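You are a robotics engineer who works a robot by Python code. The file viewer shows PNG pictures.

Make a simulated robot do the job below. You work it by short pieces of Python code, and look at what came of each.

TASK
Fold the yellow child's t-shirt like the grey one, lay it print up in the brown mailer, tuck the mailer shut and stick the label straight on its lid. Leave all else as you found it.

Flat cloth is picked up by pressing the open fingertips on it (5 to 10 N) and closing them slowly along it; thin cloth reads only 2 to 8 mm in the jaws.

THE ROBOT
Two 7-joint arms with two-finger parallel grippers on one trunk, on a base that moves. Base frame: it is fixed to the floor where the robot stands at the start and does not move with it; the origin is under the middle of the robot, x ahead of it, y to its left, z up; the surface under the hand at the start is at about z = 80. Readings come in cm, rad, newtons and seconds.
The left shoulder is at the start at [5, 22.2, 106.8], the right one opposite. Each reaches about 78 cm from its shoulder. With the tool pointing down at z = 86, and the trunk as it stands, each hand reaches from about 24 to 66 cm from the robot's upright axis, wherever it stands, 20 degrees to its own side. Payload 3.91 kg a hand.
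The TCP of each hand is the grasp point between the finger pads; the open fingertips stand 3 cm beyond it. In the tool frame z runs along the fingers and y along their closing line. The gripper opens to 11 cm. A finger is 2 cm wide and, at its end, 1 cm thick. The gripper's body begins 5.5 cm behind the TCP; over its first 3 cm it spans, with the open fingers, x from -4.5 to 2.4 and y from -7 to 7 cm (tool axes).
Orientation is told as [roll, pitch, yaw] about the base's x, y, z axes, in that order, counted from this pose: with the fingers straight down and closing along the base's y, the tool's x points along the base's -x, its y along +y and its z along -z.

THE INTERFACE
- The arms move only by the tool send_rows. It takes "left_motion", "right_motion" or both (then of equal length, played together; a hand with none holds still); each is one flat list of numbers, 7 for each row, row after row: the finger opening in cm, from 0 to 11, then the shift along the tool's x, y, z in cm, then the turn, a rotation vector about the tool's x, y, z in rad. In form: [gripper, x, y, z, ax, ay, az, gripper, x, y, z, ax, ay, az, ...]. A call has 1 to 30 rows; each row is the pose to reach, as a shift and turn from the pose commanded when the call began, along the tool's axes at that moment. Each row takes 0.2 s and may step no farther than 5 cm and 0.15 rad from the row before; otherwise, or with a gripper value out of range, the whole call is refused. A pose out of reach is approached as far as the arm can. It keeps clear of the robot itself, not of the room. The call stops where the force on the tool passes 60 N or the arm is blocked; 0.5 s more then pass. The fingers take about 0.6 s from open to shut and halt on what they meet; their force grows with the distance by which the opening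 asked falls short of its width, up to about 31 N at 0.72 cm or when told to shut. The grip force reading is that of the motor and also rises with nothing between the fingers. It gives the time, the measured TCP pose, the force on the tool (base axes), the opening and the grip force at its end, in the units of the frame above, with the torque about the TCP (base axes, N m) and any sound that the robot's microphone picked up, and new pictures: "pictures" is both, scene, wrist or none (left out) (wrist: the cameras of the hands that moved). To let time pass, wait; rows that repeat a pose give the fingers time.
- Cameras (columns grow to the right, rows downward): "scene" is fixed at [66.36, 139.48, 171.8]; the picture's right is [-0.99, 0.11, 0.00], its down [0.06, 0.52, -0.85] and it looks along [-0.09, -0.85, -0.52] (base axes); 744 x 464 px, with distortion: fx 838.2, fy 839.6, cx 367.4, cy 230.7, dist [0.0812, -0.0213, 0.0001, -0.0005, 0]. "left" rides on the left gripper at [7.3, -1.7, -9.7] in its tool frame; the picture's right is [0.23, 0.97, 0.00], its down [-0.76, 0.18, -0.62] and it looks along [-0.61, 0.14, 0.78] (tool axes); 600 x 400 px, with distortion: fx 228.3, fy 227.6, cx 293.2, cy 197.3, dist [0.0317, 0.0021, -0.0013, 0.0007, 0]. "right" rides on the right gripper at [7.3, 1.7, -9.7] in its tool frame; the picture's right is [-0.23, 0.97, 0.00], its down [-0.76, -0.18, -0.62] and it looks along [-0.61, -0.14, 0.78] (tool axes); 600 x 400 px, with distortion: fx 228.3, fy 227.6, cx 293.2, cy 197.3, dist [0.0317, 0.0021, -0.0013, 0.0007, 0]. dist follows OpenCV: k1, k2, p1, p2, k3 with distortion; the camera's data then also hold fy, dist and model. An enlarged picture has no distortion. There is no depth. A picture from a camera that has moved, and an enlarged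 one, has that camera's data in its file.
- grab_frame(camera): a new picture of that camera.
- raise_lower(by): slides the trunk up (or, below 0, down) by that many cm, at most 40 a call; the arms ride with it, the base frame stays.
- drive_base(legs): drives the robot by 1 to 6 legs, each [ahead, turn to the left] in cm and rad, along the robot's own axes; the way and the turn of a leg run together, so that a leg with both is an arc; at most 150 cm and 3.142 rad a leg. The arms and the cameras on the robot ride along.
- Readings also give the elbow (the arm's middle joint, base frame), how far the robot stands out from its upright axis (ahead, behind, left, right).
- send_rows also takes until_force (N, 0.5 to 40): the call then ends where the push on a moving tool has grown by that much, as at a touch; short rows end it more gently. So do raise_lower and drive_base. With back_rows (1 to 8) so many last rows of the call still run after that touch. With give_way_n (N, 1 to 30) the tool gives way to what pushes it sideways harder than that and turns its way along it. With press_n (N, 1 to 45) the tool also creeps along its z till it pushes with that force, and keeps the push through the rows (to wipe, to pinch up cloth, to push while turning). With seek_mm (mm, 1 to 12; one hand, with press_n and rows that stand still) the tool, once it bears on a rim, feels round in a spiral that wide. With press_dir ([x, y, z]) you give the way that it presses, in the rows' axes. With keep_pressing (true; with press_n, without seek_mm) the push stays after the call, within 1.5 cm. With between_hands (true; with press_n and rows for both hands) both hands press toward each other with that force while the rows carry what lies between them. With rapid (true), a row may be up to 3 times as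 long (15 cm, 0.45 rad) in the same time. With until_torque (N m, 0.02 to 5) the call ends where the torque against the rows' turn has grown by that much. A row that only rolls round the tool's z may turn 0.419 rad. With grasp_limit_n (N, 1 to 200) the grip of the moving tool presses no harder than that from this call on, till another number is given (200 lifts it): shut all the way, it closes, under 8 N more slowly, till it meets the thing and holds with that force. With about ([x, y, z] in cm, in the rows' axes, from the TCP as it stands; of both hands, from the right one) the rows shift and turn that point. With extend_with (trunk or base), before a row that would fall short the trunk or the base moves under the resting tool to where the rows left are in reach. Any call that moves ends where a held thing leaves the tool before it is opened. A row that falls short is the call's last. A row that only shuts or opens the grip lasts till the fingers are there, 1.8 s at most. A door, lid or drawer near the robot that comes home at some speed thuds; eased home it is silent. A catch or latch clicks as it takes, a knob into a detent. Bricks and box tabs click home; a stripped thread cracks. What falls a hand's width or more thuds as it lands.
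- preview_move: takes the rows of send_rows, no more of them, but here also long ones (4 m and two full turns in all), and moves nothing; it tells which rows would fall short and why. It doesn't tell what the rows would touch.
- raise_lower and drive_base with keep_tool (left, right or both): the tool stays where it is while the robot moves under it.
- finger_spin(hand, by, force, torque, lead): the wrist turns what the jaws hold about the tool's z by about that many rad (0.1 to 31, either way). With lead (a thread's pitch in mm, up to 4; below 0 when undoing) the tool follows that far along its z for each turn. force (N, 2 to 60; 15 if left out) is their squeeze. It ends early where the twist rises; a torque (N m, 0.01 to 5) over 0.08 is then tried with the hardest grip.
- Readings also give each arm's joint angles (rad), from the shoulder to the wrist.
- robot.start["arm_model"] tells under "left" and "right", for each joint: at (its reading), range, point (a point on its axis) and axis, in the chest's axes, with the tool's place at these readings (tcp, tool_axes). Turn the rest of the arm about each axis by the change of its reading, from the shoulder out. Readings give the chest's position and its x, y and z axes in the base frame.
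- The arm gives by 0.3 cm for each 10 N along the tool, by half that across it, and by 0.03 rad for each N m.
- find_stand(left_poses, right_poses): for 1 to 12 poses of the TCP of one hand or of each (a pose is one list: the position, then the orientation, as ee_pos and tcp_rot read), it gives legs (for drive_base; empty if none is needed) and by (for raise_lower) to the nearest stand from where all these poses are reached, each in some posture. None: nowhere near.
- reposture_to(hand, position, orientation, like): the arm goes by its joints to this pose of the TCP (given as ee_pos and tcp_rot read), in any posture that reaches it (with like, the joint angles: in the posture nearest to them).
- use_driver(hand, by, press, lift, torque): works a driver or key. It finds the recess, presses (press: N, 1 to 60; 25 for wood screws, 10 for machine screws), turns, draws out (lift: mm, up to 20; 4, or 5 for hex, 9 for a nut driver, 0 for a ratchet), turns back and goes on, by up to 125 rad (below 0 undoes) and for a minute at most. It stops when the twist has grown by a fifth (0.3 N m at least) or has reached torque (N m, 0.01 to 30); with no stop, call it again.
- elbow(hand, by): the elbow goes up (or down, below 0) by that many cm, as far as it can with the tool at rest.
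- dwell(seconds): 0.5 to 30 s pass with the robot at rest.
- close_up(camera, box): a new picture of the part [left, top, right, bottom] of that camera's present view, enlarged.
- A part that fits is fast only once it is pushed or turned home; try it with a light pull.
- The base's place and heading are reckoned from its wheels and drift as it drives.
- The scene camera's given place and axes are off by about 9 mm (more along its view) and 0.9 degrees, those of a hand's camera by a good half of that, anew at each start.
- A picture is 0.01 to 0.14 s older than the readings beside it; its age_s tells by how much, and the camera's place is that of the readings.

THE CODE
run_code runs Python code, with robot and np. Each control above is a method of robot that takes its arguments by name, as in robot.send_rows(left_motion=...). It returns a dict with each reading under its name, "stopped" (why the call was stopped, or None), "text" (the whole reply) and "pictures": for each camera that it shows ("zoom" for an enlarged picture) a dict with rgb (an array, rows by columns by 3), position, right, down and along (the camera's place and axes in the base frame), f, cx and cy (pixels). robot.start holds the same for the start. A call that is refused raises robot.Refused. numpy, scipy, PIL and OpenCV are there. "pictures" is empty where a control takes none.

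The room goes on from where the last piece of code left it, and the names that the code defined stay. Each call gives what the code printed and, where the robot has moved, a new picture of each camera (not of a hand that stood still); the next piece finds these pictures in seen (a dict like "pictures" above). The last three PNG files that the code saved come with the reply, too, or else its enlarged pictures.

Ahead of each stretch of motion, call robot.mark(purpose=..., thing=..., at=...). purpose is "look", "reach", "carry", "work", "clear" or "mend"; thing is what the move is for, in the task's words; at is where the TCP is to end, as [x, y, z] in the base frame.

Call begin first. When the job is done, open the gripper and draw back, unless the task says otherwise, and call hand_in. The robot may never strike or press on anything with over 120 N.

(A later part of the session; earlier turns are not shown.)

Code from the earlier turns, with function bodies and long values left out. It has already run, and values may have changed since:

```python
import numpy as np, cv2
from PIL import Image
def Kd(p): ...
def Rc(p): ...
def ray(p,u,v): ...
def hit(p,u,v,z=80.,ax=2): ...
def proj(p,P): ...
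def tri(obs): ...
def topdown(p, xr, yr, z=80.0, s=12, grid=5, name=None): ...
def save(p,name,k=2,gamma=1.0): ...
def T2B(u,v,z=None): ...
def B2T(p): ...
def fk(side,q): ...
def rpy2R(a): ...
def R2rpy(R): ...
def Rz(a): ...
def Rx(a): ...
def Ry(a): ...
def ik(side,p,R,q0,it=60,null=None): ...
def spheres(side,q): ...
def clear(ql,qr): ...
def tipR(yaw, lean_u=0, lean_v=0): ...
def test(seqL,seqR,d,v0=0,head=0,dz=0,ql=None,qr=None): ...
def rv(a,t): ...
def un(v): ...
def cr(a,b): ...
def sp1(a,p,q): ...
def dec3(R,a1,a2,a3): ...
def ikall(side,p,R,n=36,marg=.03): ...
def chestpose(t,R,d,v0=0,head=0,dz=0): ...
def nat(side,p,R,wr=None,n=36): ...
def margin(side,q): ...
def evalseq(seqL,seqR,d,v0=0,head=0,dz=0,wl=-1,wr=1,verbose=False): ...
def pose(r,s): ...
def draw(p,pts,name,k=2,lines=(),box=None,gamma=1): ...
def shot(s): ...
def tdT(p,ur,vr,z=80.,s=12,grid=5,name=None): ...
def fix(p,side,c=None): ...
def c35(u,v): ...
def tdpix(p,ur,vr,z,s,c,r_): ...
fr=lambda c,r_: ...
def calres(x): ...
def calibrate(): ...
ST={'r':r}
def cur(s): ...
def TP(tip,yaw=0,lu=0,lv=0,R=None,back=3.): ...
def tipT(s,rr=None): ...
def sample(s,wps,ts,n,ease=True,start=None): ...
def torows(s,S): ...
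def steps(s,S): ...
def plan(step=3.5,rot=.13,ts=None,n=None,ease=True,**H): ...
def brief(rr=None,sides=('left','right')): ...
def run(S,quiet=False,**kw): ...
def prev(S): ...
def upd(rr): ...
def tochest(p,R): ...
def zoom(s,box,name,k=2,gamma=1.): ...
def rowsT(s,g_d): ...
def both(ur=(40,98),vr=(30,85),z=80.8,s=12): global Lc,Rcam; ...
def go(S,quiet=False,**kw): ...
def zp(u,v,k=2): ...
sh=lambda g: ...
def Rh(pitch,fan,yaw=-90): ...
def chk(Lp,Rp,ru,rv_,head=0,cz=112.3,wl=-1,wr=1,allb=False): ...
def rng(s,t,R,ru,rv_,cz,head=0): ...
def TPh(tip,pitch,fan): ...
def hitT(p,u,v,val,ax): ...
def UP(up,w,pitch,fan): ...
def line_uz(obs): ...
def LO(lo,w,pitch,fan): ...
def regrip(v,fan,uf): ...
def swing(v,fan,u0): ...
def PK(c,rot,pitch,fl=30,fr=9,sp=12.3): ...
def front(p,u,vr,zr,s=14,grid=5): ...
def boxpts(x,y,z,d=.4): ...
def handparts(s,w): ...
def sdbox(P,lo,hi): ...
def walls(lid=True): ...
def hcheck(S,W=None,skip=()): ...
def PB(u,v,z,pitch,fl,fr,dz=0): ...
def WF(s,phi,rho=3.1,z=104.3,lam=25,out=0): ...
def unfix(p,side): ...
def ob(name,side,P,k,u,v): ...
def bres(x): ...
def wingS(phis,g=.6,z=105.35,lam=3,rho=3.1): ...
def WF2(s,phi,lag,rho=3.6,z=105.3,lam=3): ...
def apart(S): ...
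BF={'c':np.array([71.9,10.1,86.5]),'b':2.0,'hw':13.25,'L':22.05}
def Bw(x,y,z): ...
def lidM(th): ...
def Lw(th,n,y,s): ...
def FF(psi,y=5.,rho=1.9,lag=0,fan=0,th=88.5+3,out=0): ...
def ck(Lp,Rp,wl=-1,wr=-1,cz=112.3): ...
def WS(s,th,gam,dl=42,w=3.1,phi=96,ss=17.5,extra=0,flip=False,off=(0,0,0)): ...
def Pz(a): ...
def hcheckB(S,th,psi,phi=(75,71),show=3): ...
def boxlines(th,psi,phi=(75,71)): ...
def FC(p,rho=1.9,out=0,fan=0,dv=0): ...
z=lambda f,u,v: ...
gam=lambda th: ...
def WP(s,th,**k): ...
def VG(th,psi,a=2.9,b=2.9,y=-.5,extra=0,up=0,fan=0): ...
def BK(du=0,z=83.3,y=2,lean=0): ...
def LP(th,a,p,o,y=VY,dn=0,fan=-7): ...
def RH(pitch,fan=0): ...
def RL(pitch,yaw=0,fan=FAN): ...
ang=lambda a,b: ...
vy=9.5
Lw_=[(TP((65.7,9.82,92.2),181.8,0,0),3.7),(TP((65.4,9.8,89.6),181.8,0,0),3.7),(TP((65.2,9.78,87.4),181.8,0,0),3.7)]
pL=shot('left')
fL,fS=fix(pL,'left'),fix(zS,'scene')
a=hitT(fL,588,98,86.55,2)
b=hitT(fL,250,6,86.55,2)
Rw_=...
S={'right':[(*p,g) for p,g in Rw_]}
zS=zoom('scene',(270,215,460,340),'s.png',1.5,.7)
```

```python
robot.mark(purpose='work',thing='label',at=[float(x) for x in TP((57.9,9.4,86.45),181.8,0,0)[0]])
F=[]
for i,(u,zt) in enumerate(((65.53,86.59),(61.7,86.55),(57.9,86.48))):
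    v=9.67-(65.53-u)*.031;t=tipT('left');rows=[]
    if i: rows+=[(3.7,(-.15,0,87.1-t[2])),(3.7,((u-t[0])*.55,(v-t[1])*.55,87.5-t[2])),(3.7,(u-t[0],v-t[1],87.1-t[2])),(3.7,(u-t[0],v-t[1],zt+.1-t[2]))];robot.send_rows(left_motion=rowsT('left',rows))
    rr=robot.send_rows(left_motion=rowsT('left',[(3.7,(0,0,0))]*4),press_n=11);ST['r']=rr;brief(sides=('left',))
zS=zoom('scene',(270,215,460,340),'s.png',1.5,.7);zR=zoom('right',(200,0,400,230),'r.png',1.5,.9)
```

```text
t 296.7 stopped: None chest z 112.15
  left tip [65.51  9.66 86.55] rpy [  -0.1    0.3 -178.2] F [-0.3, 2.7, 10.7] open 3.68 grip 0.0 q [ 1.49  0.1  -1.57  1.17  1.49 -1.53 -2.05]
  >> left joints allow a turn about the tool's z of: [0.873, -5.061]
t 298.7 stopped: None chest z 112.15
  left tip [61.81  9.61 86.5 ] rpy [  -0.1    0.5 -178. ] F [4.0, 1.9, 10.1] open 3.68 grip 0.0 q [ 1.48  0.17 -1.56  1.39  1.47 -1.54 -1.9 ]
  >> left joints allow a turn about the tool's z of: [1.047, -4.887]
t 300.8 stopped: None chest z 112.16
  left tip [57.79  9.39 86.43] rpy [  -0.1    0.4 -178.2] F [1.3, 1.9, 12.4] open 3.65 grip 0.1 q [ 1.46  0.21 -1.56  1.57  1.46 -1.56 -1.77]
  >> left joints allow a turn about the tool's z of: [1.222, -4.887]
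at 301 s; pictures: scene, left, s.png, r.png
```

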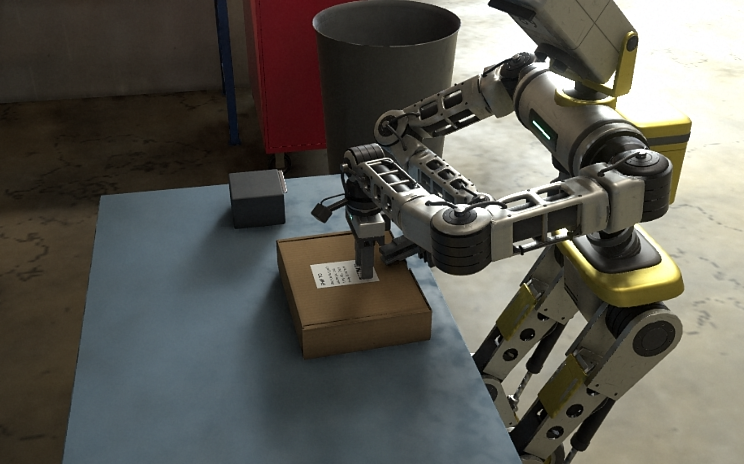

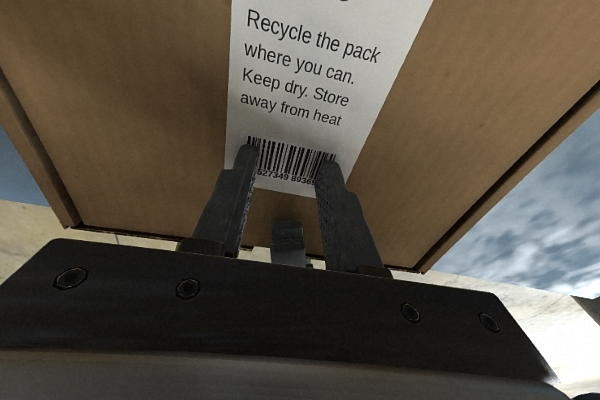

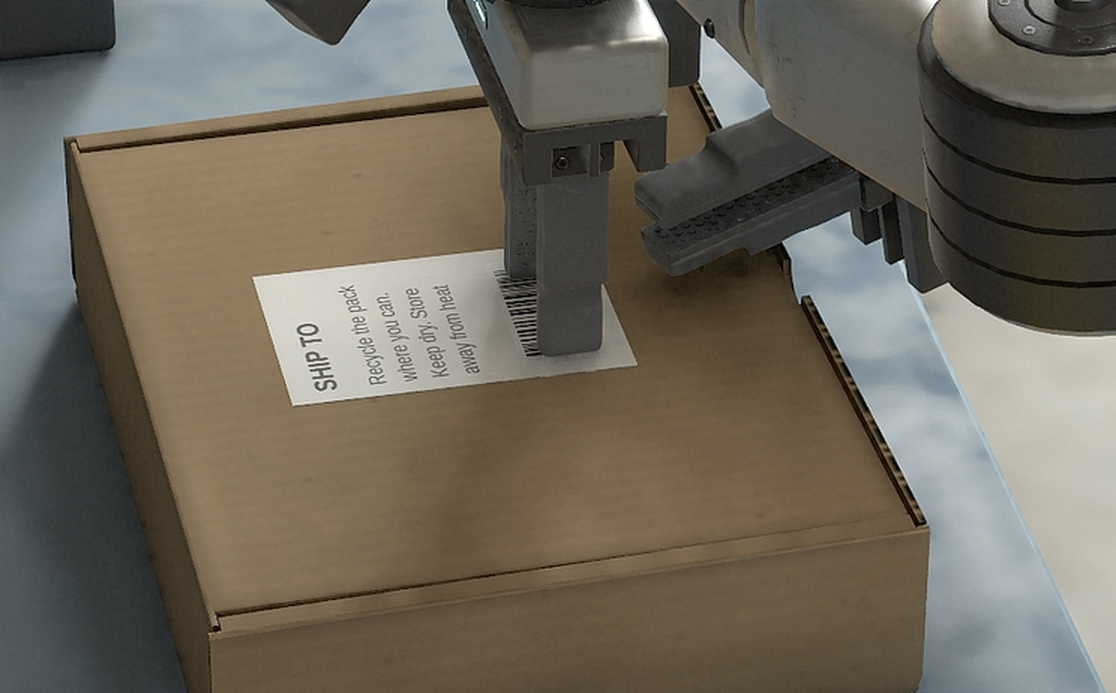

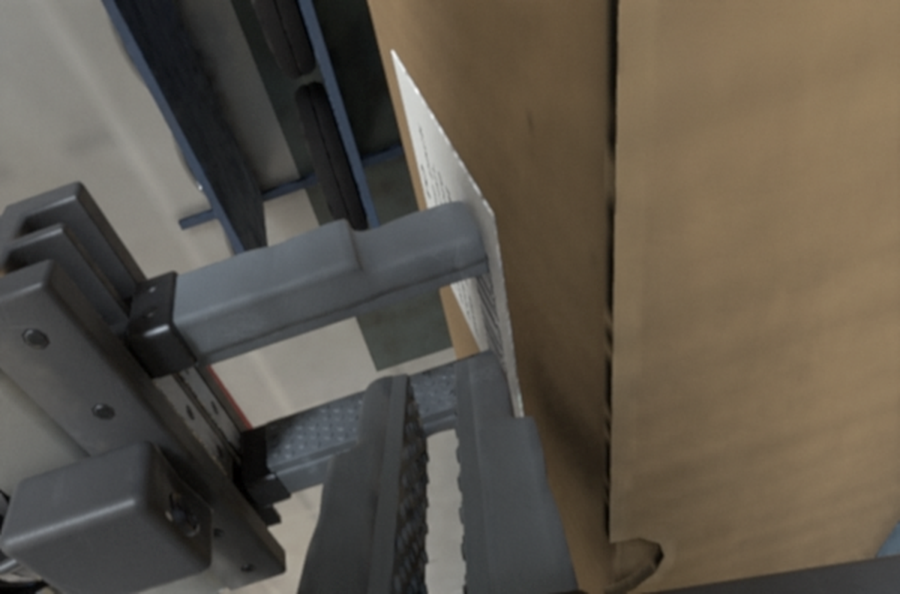

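```python
Lw_=[(TP((57.7,9.6,89.3),182,0,0),4.4),(TP((55.5,22,97),200,0,3),7),(TP((52,39,99),225,0,5),9)]
Rw_=[(TP((53.3,7.3,90.2),R=RL(80,1.8)),1.6),(TP((52.2,-5,93),R=RL(79,1)),4),(TP((52.5,-17,93),R=RL(78,0)),9)]
S=plan(left=Lw_,right=Rw_,ts=[.2,.6,1],step=3.6);BF['c']=np.array([72.05,10.05,86.5]);hcheckB(S,0,90,(90,90));print(len(S['left']),min(apart(S)))
robot.mark(purpose='clear',thing='mailer',at=[float(x) for x in Lw_[-1][0][0]])
rr=go(S)
if rr:
    robot.dwell(seconds=2)
    zS=zoom('scene',(260,215,450,365),'s.png',1.5,.7);pS=shot('scene');pL=shot('left');save(pL,'l.png',2,.8)
    im=tdT(fix(zS,'scene'),(44,78),(-10,30),86.5,24);Image.fromarray(im).save('t.png')
```

```text
left [((0.2, 0), ('fingers', 'panel'))]
right [((0.3, 0), ('fingers', 'panel')), ((0.7, 0), ('fingers', 'flap')), ((0.8, 0), ('fingers', 'front'))]
17 2.2
NOT RUN: 17 right hand would fall short: row 8, 9, 10, 11, 12, 13, 14, 15, 16, 17 (row 8: joint 4 at its end (1 is at the shoulder); short by 2.9 cm and 0.0 rad; the last pose is in reach with the trunk moved by 5.0 cm; with extend_with the robot looks for a place from which the rows are in reach)
at 301 s; pictures: scene
```

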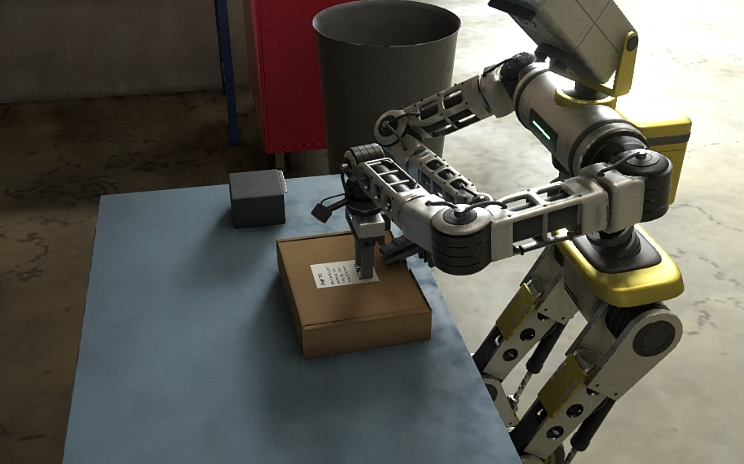

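```python
Rw_=[(TP((54.3,5.5,89.7),R=RL(82,1.8)),1.2),(TP((55.3,-7.5,90.6),R=RL(84,1)),2.2),(TP((54.5,-19,90.6),R=RL(85,0)),8)]
S=plan(left=Lw_,right=Rw_,ts=[.22,.62,1],step=3.6);hcheckB(S,0,90,(90,90));print(len(S['left']),min(apart(S)))
robot.mark(purpose='clear',thing='mailer',at=[float(x) for x in Lw_[-1][0][0]])
rr=go(S)
if rr:
    robot.dwell(seconds=2)
    zS=zoom('scene',(260,215,450,365),'s.png',1.5,.7);pS=shot('scene');pL=shot('left');save(pL,'l.png',2,.8)
    im=tdT(fix(zS,'scene'),(44,78),(-10,30),86.5,24);Image.fromarray(im).save('t.png')
```

```text
left [((0.2, 0), ('fingers', 'panel'))]
right [((0.3, 0), ('fingers', 'panel')), ((0.7, 0), ('fingers', 'flap')), ((0.7, 0), ('fingers', 'front')), ((1.6, 7), ('fingers', 'rwing')), ((1.6, 8), ('fingers', 'rwall')), ((2.9, 0), ('body', 'table'))]
17 2.1
t 304.9 stopped: None chest z 112.15
  left tip [52.22 39.07 98.61] rpy [   3.1   -3.6 -135.3] F [0.7, -1.4, -0.2] open 9.06 grip 0.0 q [ 1.58  1.21 -1.28  2.02  1.77 -1.78 -1.53]
  right tip [ 54.59 -18.96  90.57] rpy [-84.9  -1.3 105. ] F [-2.9, -1.1, -2.4] open 8.0 grip 0.1 q [ 1.16  1.65 -2.14  2.34 -1.32 -0.86  0.85]
  >> left joints allow a turn about the tool's z of: [1.396, -4.538] | right joints allow a turn about the tool's z of: [2.094, -3.84]
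at 307 s; pictures: scene, right, left, s.png, l.png, t.png
```

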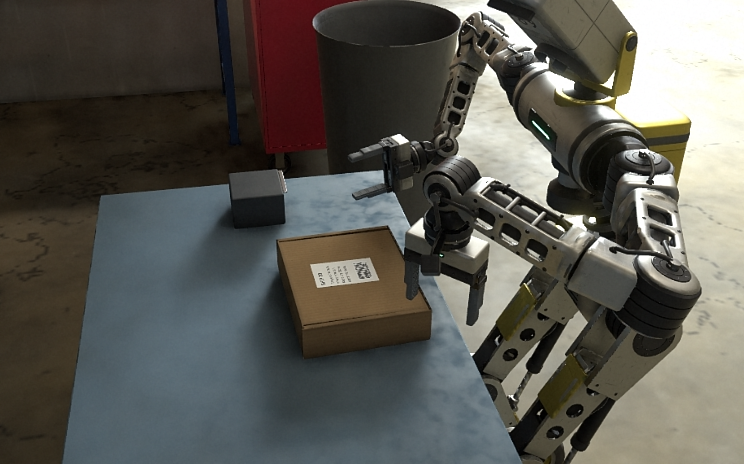

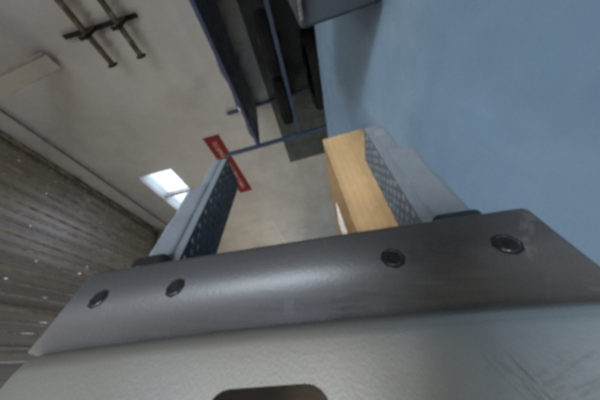

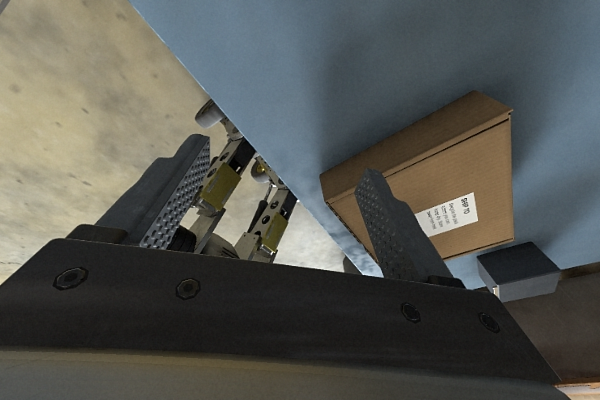

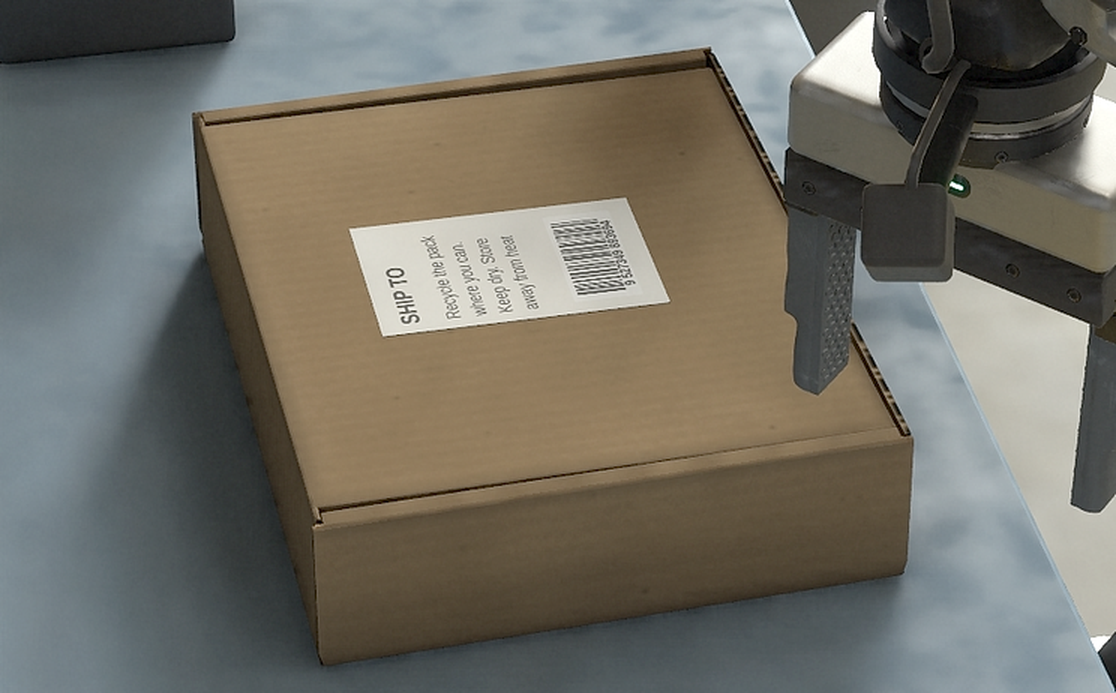

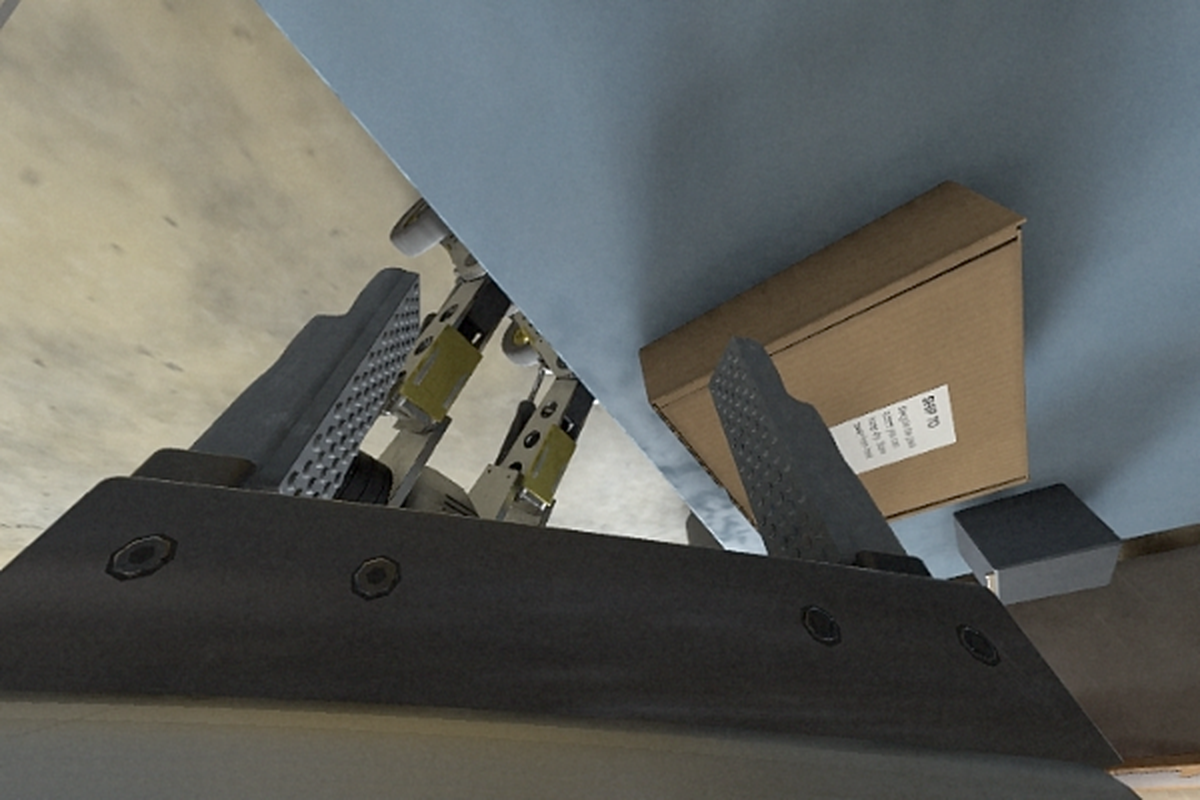

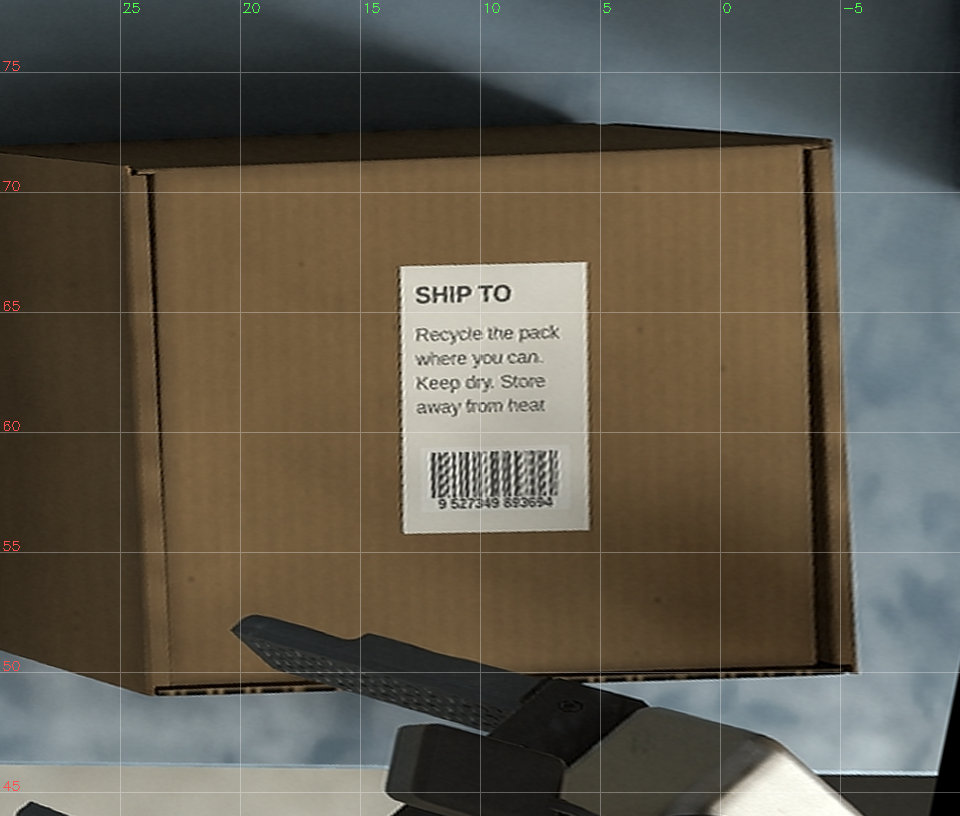

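```python
fS=fix(zS,'scene');H=lambda px,zz=86.5:hitT(fS,*zp(*px,1.5),zz,2)
lab=[H(p,86.55) for p in((349,229),(384,337),(670,302),(626,197))];bx=[H(p,86.45) for p in((193,113),(314,527),(913,437),(710,47))]
for nm,q in(('label',lab),('box',bx)):
    print(nm,'centre',np.mean(q,0).round(2),'edges',np.round([ang(q[0],q[1])-90,ang(q[2],q[1]),ang(q[3],q[2])-90,ang(q[3],q[0])],1))
print('box at first: centre (61.9, 9.3), yaw -0.4')
```

```text
label centre [61.4   9.5  86.55] edges [1.6 0.9 0.9 0.7]
box centre [60.51  9.45 86.45] edges [2.2 2.7 1.9 2.8]
box at first: centre (61.9, 9.3), yaw -0.4
at 307 s; pictures: none, as the robot has not moved
```

Request:
hand_in()

```text
Handed in.
```

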